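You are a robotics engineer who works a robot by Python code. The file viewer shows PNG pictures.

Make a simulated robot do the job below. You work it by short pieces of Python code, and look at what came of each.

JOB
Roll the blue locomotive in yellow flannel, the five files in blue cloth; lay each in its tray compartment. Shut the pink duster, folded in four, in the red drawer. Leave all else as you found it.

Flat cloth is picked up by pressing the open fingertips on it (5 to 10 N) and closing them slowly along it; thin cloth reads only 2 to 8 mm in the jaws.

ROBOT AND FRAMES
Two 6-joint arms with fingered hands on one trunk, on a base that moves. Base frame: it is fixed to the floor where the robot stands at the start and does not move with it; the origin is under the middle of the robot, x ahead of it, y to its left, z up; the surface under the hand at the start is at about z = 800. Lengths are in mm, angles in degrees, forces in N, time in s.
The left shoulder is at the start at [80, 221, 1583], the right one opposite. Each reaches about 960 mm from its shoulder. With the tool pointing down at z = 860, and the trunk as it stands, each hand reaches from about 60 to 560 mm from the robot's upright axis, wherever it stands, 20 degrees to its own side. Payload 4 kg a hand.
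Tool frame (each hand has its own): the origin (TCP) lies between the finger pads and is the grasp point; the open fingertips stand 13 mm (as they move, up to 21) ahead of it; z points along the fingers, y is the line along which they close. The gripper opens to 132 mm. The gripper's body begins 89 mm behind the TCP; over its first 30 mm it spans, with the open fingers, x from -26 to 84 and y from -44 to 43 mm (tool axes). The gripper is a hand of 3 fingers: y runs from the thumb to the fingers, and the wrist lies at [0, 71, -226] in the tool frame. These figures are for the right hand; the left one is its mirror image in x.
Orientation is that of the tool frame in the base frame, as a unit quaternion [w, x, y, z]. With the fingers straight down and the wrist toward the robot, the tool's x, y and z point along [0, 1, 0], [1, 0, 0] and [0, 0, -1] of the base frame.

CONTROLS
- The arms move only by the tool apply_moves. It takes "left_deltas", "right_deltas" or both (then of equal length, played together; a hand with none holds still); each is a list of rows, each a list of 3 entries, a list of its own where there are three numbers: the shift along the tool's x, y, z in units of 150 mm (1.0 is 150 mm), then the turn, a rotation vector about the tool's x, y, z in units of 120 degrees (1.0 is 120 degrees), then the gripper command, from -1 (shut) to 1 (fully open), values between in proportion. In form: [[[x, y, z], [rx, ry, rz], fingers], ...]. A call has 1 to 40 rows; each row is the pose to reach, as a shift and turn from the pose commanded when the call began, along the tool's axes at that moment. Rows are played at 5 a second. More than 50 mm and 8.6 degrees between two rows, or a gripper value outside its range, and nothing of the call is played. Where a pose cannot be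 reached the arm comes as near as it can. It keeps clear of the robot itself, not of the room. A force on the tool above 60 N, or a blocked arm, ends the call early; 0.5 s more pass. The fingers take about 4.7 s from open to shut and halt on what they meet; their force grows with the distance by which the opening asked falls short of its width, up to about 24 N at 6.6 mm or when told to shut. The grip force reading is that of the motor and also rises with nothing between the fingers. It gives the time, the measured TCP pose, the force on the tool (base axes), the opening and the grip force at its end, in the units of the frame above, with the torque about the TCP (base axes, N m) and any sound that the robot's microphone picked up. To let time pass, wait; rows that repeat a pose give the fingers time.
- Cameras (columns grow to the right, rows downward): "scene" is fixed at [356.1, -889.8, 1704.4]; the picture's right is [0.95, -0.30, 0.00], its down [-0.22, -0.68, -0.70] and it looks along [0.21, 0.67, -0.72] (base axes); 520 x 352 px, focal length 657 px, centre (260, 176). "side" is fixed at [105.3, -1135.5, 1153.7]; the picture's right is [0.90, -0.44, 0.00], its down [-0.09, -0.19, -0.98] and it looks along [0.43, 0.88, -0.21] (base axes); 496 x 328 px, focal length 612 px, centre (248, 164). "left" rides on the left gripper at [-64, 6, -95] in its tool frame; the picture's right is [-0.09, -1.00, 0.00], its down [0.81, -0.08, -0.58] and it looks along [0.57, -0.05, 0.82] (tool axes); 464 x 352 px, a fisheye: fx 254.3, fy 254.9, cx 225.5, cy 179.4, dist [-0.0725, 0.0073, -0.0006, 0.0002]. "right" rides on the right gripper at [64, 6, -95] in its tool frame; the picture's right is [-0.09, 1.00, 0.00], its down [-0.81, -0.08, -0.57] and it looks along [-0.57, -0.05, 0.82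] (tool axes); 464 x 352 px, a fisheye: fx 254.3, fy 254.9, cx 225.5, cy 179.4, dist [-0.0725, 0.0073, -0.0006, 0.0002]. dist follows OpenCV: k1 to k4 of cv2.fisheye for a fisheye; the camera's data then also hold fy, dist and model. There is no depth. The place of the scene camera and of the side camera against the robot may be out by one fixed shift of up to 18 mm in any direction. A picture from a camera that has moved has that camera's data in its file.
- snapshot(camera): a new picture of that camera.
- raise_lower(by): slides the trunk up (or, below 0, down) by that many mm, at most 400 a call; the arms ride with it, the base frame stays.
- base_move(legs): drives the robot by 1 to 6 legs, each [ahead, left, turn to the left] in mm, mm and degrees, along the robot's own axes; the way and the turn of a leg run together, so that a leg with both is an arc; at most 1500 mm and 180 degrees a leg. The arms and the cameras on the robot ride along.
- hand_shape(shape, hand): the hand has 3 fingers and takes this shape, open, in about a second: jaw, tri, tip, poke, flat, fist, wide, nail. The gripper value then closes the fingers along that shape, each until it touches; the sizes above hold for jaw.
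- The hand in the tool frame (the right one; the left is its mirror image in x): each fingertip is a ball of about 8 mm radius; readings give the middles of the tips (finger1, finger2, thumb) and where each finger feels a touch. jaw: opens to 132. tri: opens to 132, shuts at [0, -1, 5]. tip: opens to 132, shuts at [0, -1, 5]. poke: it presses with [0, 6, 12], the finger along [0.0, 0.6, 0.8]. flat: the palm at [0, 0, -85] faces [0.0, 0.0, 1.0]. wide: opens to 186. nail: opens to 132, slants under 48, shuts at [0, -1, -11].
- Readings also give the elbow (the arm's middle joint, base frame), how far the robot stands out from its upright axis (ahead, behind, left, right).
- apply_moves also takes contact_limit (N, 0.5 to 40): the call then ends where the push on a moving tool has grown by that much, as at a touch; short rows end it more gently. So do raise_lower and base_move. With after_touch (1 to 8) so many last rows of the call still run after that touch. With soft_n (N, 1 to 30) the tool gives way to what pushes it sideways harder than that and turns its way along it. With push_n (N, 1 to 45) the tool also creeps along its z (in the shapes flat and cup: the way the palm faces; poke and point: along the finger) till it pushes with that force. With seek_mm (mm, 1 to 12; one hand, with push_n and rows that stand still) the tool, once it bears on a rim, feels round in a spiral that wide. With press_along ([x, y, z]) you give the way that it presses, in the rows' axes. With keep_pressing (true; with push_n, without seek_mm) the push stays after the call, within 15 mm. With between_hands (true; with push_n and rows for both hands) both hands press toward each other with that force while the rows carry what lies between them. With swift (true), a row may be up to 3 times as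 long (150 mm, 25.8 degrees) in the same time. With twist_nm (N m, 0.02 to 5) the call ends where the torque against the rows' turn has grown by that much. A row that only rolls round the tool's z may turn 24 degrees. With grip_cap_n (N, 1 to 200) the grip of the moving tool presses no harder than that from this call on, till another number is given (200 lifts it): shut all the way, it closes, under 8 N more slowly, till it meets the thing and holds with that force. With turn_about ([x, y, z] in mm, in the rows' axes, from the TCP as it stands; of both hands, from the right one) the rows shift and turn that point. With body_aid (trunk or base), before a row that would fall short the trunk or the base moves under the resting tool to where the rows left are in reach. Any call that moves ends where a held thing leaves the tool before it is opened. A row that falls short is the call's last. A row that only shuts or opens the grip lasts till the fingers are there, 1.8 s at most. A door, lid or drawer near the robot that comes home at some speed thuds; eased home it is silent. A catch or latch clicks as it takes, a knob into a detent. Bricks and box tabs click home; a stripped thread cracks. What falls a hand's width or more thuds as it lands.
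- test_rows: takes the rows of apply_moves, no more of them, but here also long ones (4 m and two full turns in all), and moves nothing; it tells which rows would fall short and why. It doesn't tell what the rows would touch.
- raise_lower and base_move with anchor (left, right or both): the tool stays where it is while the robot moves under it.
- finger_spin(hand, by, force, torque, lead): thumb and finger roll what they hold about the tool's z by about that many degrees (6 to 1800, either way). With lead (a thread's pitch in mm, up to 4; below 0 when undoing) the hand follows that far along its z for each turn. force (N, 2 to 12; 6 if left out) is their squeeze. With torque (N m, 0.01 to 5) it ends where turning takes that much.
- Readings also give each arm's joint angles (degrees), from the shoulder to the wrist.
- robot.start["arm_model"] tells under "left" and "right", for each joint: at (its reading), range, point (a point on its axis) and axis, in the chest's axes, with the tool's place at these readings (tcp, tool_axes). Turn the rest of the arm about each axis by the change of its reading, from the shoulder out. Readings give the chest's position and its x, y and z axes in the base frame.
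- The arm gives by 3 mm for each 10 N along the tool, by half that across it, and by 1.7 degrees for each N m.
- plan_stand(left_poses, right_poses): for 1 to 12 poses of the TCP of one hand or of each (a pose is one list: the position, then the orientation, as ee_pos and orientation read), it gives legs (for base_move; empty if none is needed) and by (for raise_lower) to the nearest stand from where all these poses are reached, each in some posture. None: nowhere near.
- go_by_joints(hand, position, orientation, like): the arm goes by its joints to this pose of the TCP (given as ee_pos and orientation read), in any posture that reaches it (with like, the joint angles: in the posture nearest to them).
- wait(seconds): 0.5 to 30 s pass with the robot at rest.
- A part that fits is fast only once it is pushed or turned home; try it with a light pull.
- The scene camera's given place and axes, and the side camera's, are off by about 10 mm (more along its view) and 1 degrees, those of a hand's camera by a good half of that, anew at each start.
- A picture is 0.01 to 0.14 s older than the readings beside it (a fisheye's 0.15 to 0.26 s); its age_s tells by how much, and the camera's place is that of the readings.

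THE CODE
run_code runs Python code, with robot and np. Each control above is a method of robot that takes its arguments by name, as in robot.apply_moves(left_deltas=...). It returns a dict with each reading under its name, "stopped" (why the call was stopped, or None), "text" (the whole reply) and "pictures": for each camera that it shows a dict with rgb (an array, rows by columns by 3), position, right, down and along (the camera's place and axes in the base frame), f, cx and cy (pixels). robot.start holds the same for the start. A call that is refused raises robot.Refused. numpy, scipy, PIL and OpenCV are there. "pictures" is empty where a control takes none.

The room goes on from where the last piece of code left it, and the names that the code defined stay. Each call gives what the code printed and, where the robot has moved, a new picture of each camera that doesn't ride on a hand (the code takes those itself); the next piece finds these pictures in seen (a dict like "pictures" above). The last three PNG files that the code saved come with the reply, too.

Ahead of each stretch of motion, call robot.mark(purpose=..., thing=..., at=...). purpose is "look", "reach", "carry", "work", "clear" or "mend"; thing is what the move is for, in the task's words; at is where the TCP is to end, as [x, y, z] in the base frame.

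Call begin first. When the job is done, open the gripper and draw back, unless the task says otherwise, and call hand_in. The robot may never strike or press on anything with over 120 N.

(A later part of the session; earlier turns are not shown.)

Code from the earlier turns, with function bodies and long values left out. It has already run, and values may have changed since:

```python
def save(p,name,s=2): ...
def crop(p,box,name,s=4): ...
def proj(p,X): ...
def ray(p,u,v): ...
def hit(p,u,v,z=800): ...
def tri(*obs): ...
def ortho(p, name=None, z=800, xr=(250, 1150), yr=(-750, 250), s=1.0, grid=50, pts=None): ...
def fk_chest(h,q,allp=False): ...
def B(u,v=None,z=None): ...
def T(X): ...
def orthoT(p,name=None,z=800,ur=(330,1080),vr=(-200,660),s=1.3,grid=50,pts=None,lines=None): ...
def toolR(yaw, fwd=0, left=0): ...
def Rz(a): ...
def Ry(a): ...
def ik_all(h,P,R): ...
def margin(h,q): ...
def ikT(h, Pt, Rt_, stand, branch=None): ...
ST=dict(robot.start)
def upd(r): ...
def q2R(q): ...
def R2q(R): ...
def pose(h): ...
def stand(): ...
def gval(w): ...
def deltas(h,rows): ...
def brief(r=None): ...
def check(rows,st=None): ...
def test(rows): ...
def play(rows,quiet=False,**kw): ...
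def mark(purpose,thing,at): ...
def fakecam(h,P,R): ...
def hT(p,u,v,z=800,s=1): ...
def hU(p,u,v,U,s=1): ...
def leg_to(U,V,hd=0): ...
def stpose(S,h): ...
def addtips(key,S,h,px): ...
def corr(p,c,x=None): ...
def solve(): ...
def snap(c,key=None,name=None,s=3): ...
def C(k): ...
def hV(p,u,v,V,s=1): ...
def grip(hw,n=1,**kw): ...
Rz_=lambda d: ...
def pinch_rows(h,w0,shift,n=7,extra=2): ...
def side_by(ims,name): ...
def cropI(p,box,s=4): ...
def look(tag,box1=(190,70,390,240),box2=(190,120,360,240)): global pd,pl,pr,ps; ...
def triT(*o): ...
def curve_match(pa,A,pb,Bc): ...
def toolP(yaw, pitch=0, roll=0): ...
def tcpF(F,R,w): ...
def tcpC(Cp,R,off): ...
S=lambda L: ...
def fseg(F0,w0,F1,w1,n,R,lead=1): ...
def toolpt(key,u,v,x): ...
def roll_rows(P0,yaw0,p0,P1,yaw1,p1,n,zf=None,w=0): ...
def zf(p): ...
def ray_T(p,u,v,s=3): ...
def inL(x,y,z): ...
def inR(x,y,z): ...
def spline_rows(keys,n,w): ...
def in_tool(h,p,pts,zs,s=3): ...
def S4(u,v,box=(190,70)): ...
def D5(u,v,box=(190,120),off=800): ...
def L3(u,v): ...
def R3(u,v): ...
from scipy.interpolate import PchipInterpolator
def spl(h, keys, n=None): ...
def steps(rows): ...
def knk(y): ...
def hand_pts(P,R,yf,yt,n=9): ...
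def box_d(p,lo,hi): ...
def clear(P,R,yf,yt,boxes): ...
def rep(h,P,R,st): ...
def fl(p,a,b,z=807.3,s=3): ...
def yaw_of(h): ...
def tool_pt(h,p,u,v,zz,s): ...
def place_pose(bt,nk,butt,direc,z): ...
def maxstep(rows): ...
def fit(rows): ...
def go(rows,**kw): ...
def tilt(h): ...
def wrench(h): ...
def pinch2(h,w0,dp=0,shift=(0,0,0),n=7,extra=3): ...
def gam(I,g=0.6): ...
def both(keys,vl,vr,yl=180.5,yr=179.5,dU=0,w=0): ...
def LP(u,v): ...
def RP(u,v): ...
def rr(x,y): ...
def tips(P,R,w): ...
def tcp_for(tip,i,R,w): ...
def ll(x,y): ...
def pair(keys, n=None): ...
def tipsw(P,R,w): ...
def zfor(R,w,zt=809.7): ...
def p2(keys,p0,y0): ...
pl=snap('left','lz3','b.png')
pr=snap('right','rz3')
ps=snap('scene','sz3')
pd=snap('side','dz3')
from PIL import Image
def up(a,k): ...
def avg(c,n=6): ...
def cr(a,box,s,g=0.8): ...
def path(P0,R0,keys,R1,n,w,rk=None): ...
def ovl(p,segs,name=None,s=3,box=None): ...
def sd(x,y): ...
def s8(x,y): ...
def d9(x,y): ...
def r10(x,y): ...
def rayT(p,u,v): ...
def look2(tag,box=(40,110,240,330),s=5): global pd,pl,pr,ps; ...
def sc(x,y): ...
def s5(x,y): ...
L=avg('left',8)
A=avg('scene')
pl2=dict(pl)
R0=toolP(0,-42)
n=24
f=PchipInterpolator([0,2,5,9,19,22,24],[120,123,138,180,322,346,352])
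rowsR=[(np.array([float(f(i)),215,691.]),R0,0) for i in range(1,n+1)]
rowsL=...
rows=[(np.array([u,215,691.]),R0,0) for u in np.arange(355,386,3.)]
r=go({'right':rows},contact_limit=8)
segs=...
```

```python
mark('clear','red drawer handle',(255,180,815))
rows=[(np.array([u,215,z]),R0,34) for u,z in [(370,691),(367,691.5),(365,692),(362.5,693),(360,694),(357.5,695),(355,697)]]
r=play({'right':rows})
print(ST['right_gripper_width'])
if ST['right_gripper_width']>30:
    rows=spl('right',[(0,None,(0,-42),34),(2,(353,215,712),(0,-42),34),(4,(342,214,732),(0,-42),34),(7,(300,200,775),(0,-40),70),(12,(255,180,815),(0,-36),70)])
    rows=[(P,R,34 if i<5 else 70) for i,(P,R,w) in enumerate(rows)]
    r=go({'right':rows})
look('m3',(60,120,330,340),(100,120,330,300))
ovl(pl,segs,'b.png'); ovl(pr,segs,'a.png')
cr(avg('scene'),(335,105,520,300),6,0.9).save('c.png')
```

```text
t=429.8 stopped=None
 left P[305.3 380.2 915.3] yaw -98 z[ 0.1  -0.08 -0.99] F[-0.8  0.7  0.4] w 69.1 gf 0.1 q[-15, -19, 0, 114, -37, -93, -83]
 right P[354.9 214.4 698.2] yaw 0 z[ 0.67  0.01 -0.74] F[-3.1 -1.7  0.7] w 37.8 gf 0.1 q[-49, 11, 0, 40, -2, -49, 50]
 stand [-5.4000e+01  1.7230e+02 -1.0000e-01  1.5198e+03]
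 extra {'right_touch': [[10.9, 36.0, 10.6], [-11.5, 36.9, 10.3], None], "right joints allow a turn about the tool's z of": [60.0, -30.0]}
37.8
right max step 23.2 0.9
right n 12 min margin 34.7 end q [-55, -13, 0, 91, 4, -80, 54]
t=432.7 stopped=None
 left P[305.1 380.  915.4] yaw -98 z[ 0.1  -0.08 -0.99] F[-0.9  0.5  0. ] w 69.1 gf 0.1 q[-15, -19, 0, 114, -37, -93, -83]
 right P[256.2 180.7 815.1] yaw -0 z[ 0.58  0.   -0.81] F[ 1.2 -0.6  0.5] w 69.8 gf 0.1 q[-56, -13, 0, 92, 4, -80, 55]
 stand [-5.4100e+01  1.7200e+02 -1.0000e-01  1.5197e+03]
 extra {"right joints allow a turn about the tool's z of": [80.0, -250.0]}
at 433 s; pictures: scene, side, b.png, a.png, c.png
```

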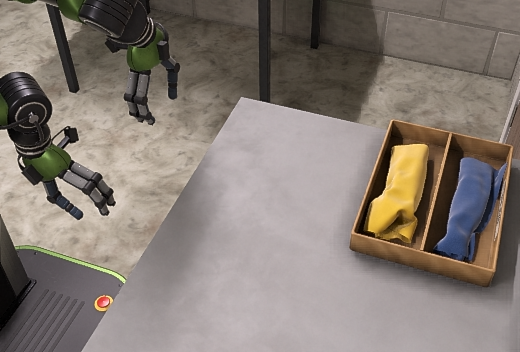

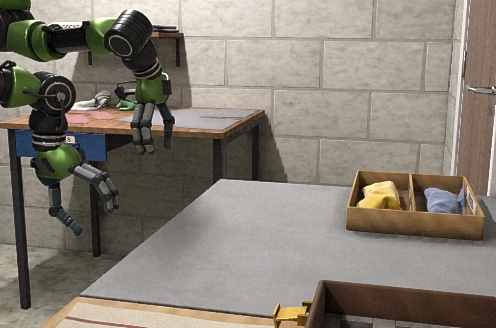

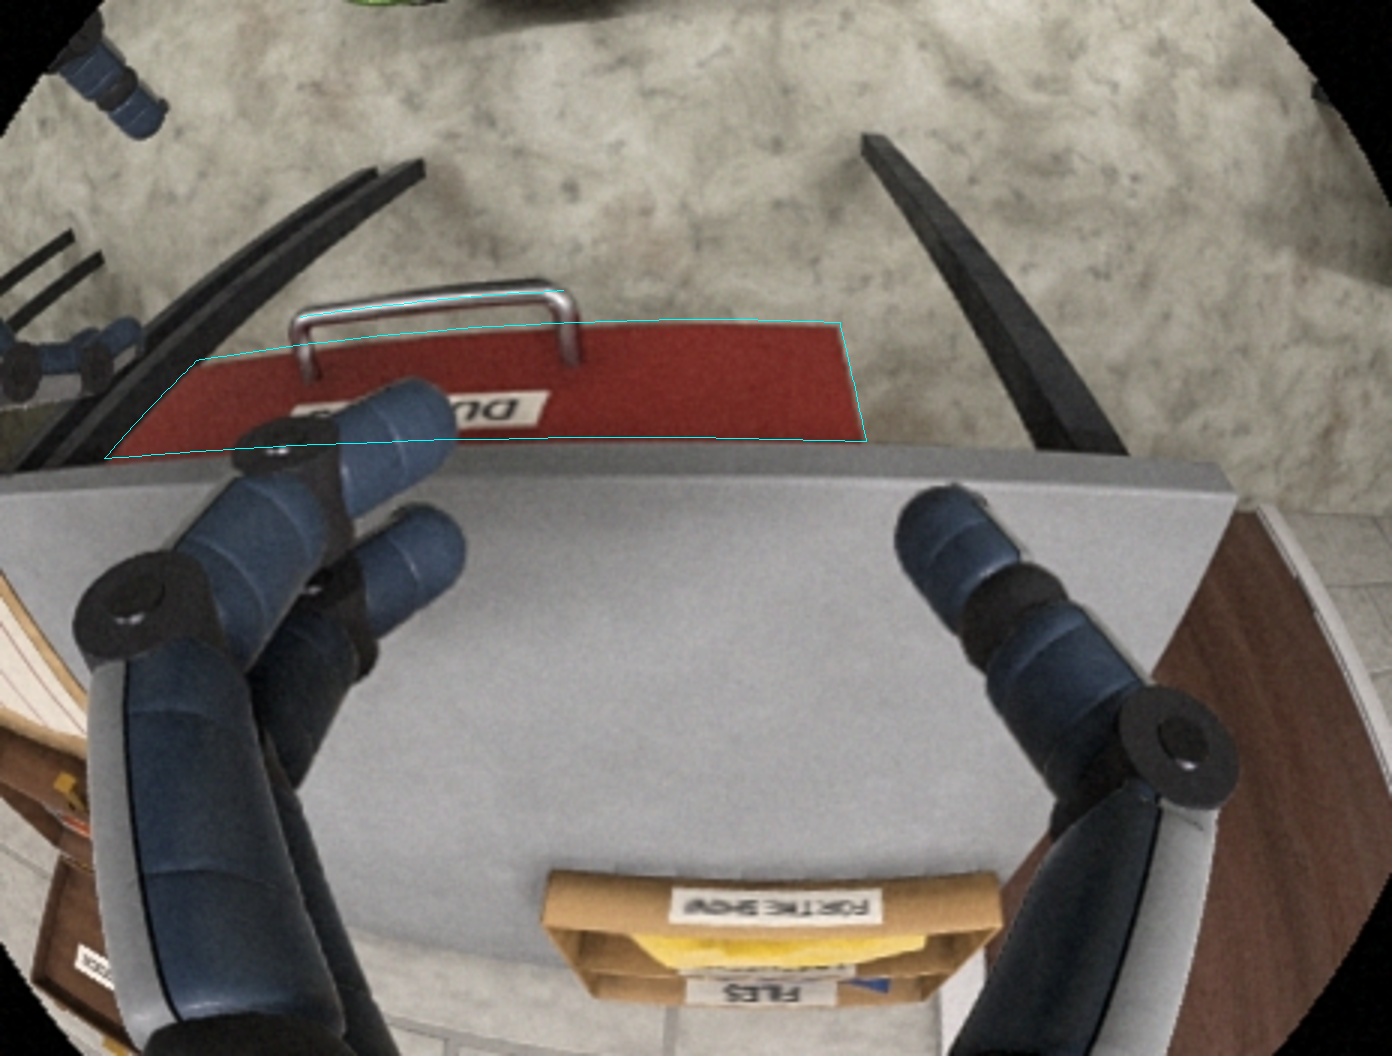

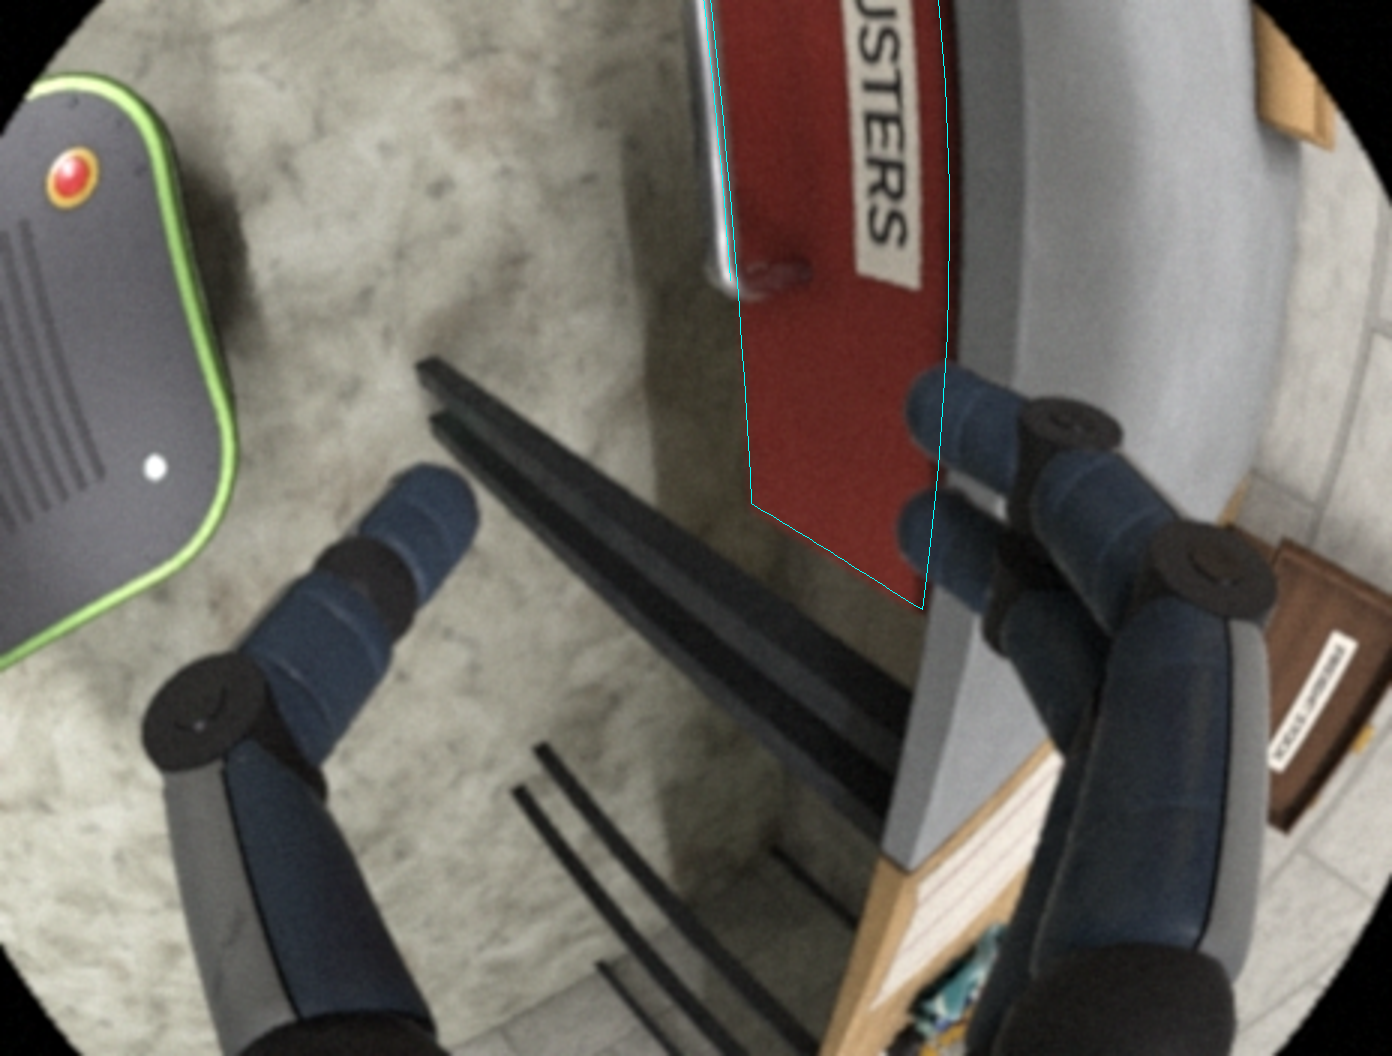

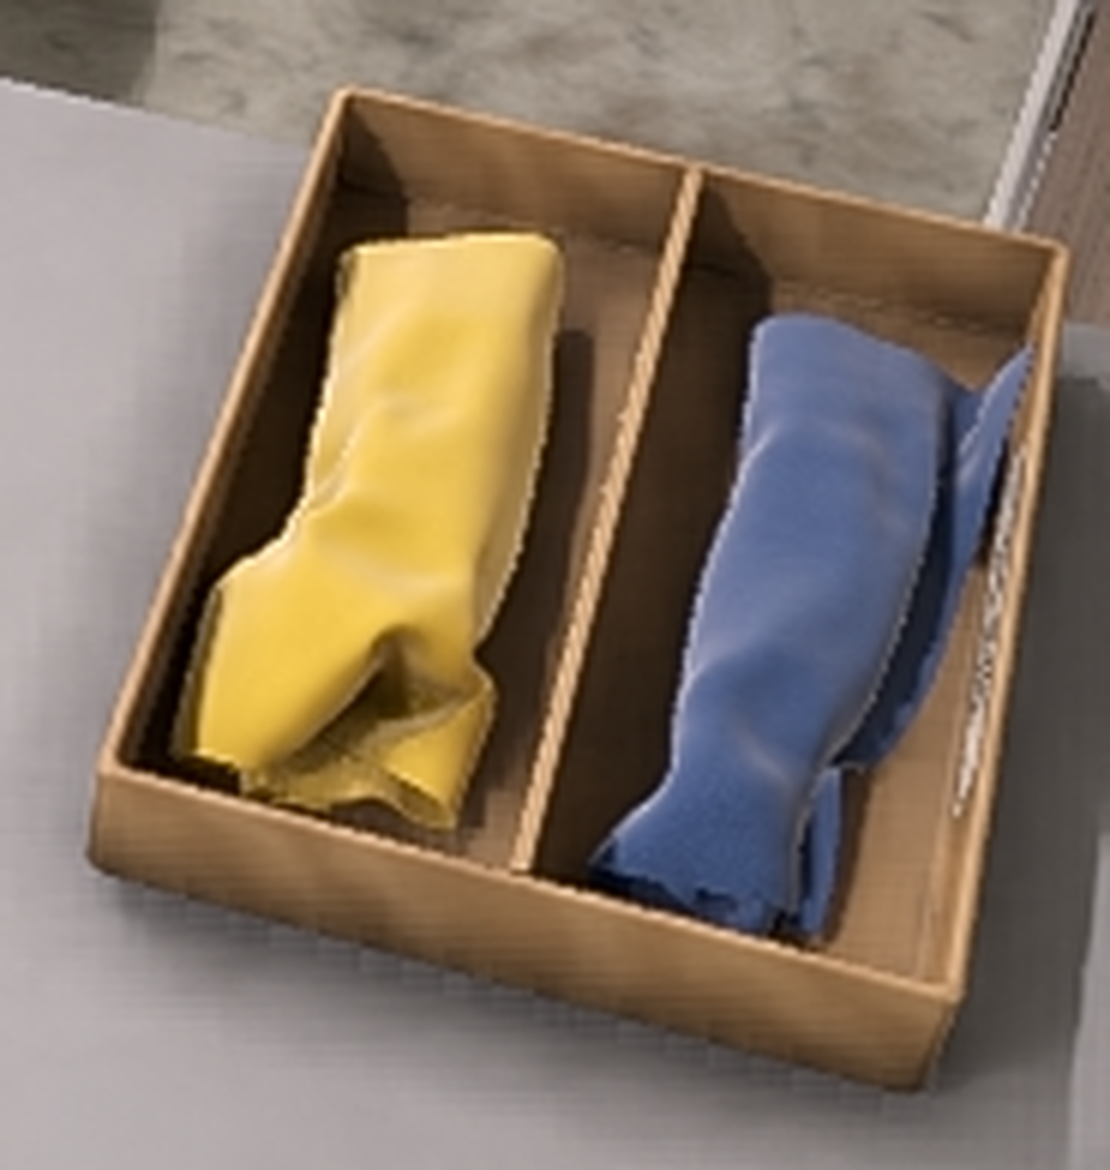

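```python
p0=robot.start['pictures']
def u2(a,k): 
    im=Image.fromarray(np.asarray(a).astype(np.uint8)); return im.resize((int(im.width*k),int(im.height*k)),Image.BICUBIC)
side_by([u2(p0['scene']['rgb'],1.8),u2(ps['rgb'],1.8)],'a.png')
side_by([u2(p0['side']['rgb'],1.8),u2(pd['rgb'],1.8)],'b.png')
```

```text
at 433 s; pictures: a.png, b.png
```

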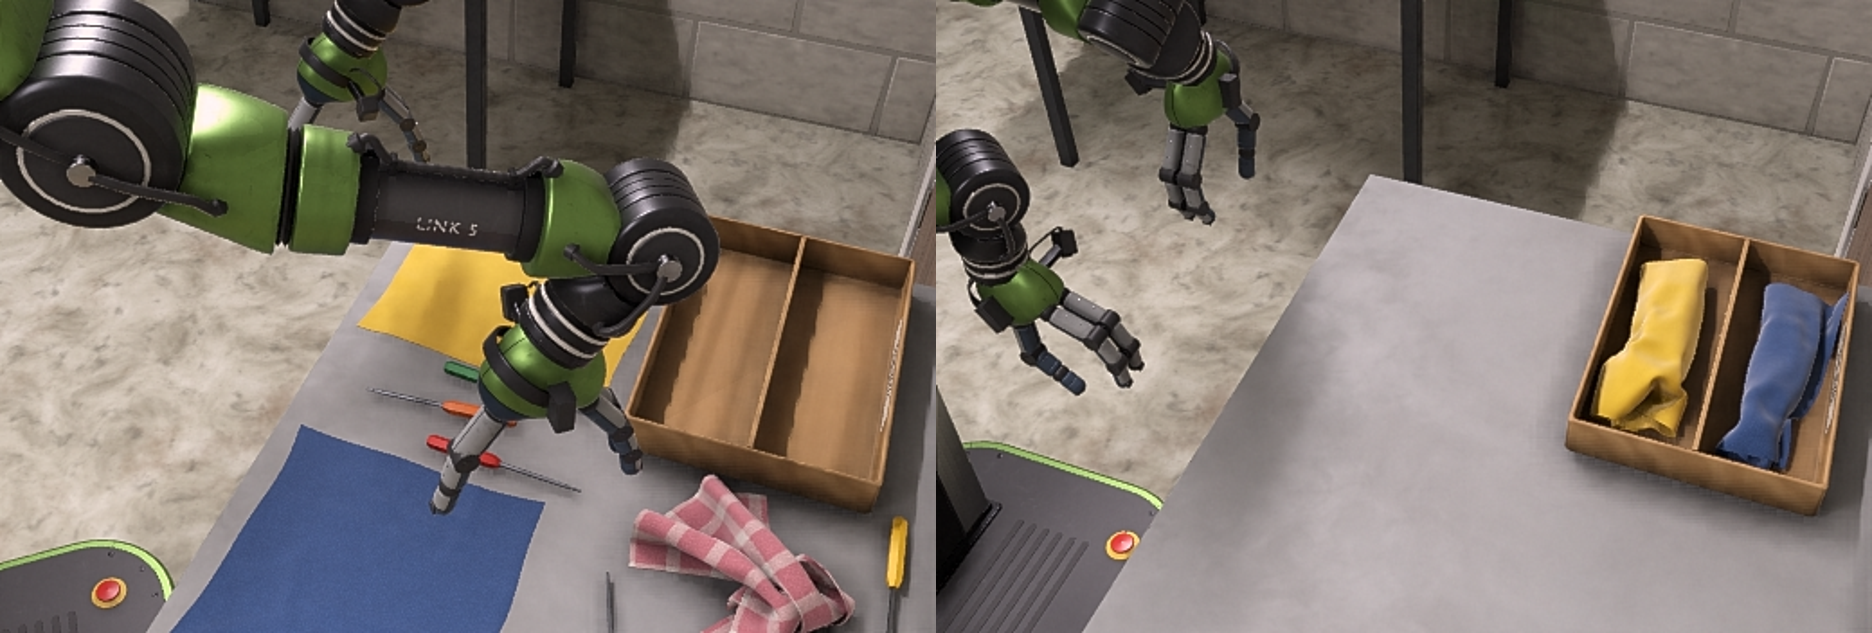

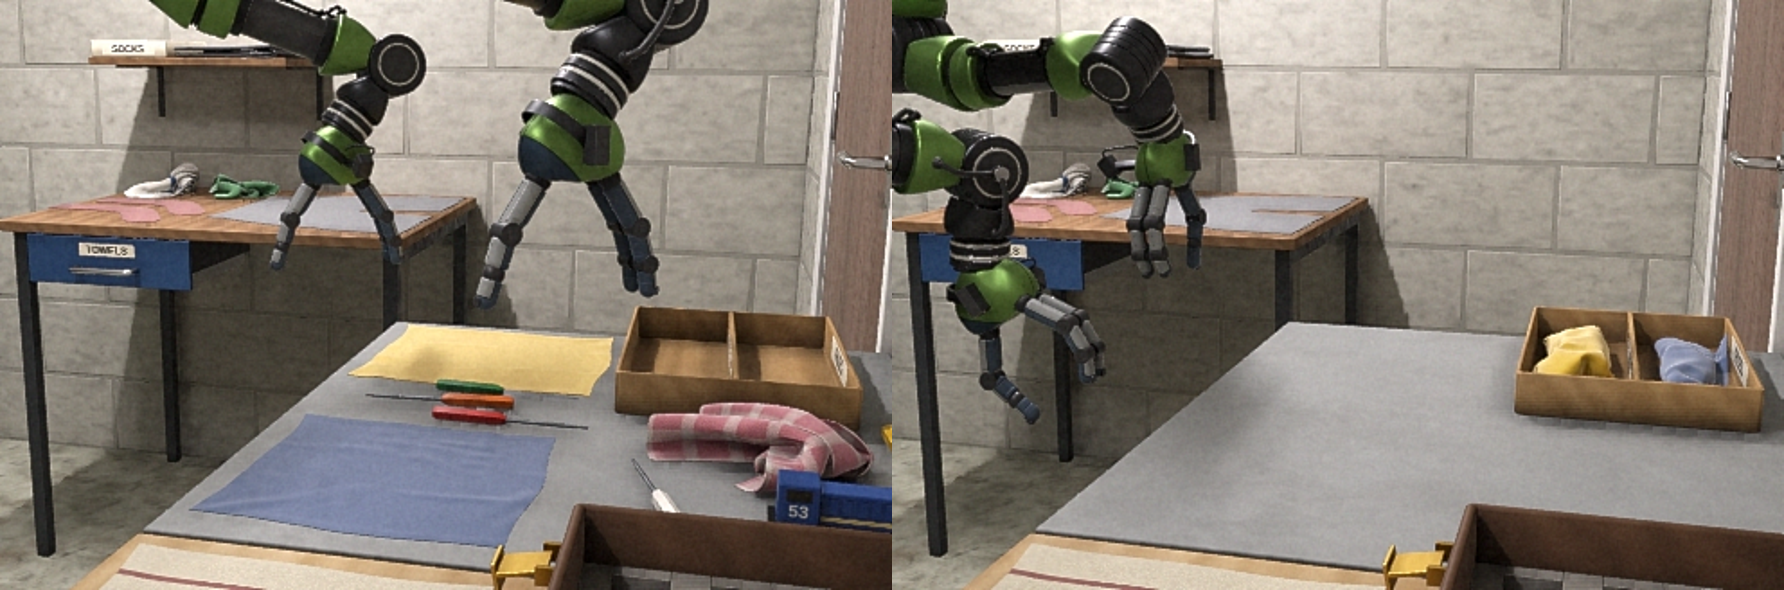

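Request:
hand_in()

```text
Handed in.
```

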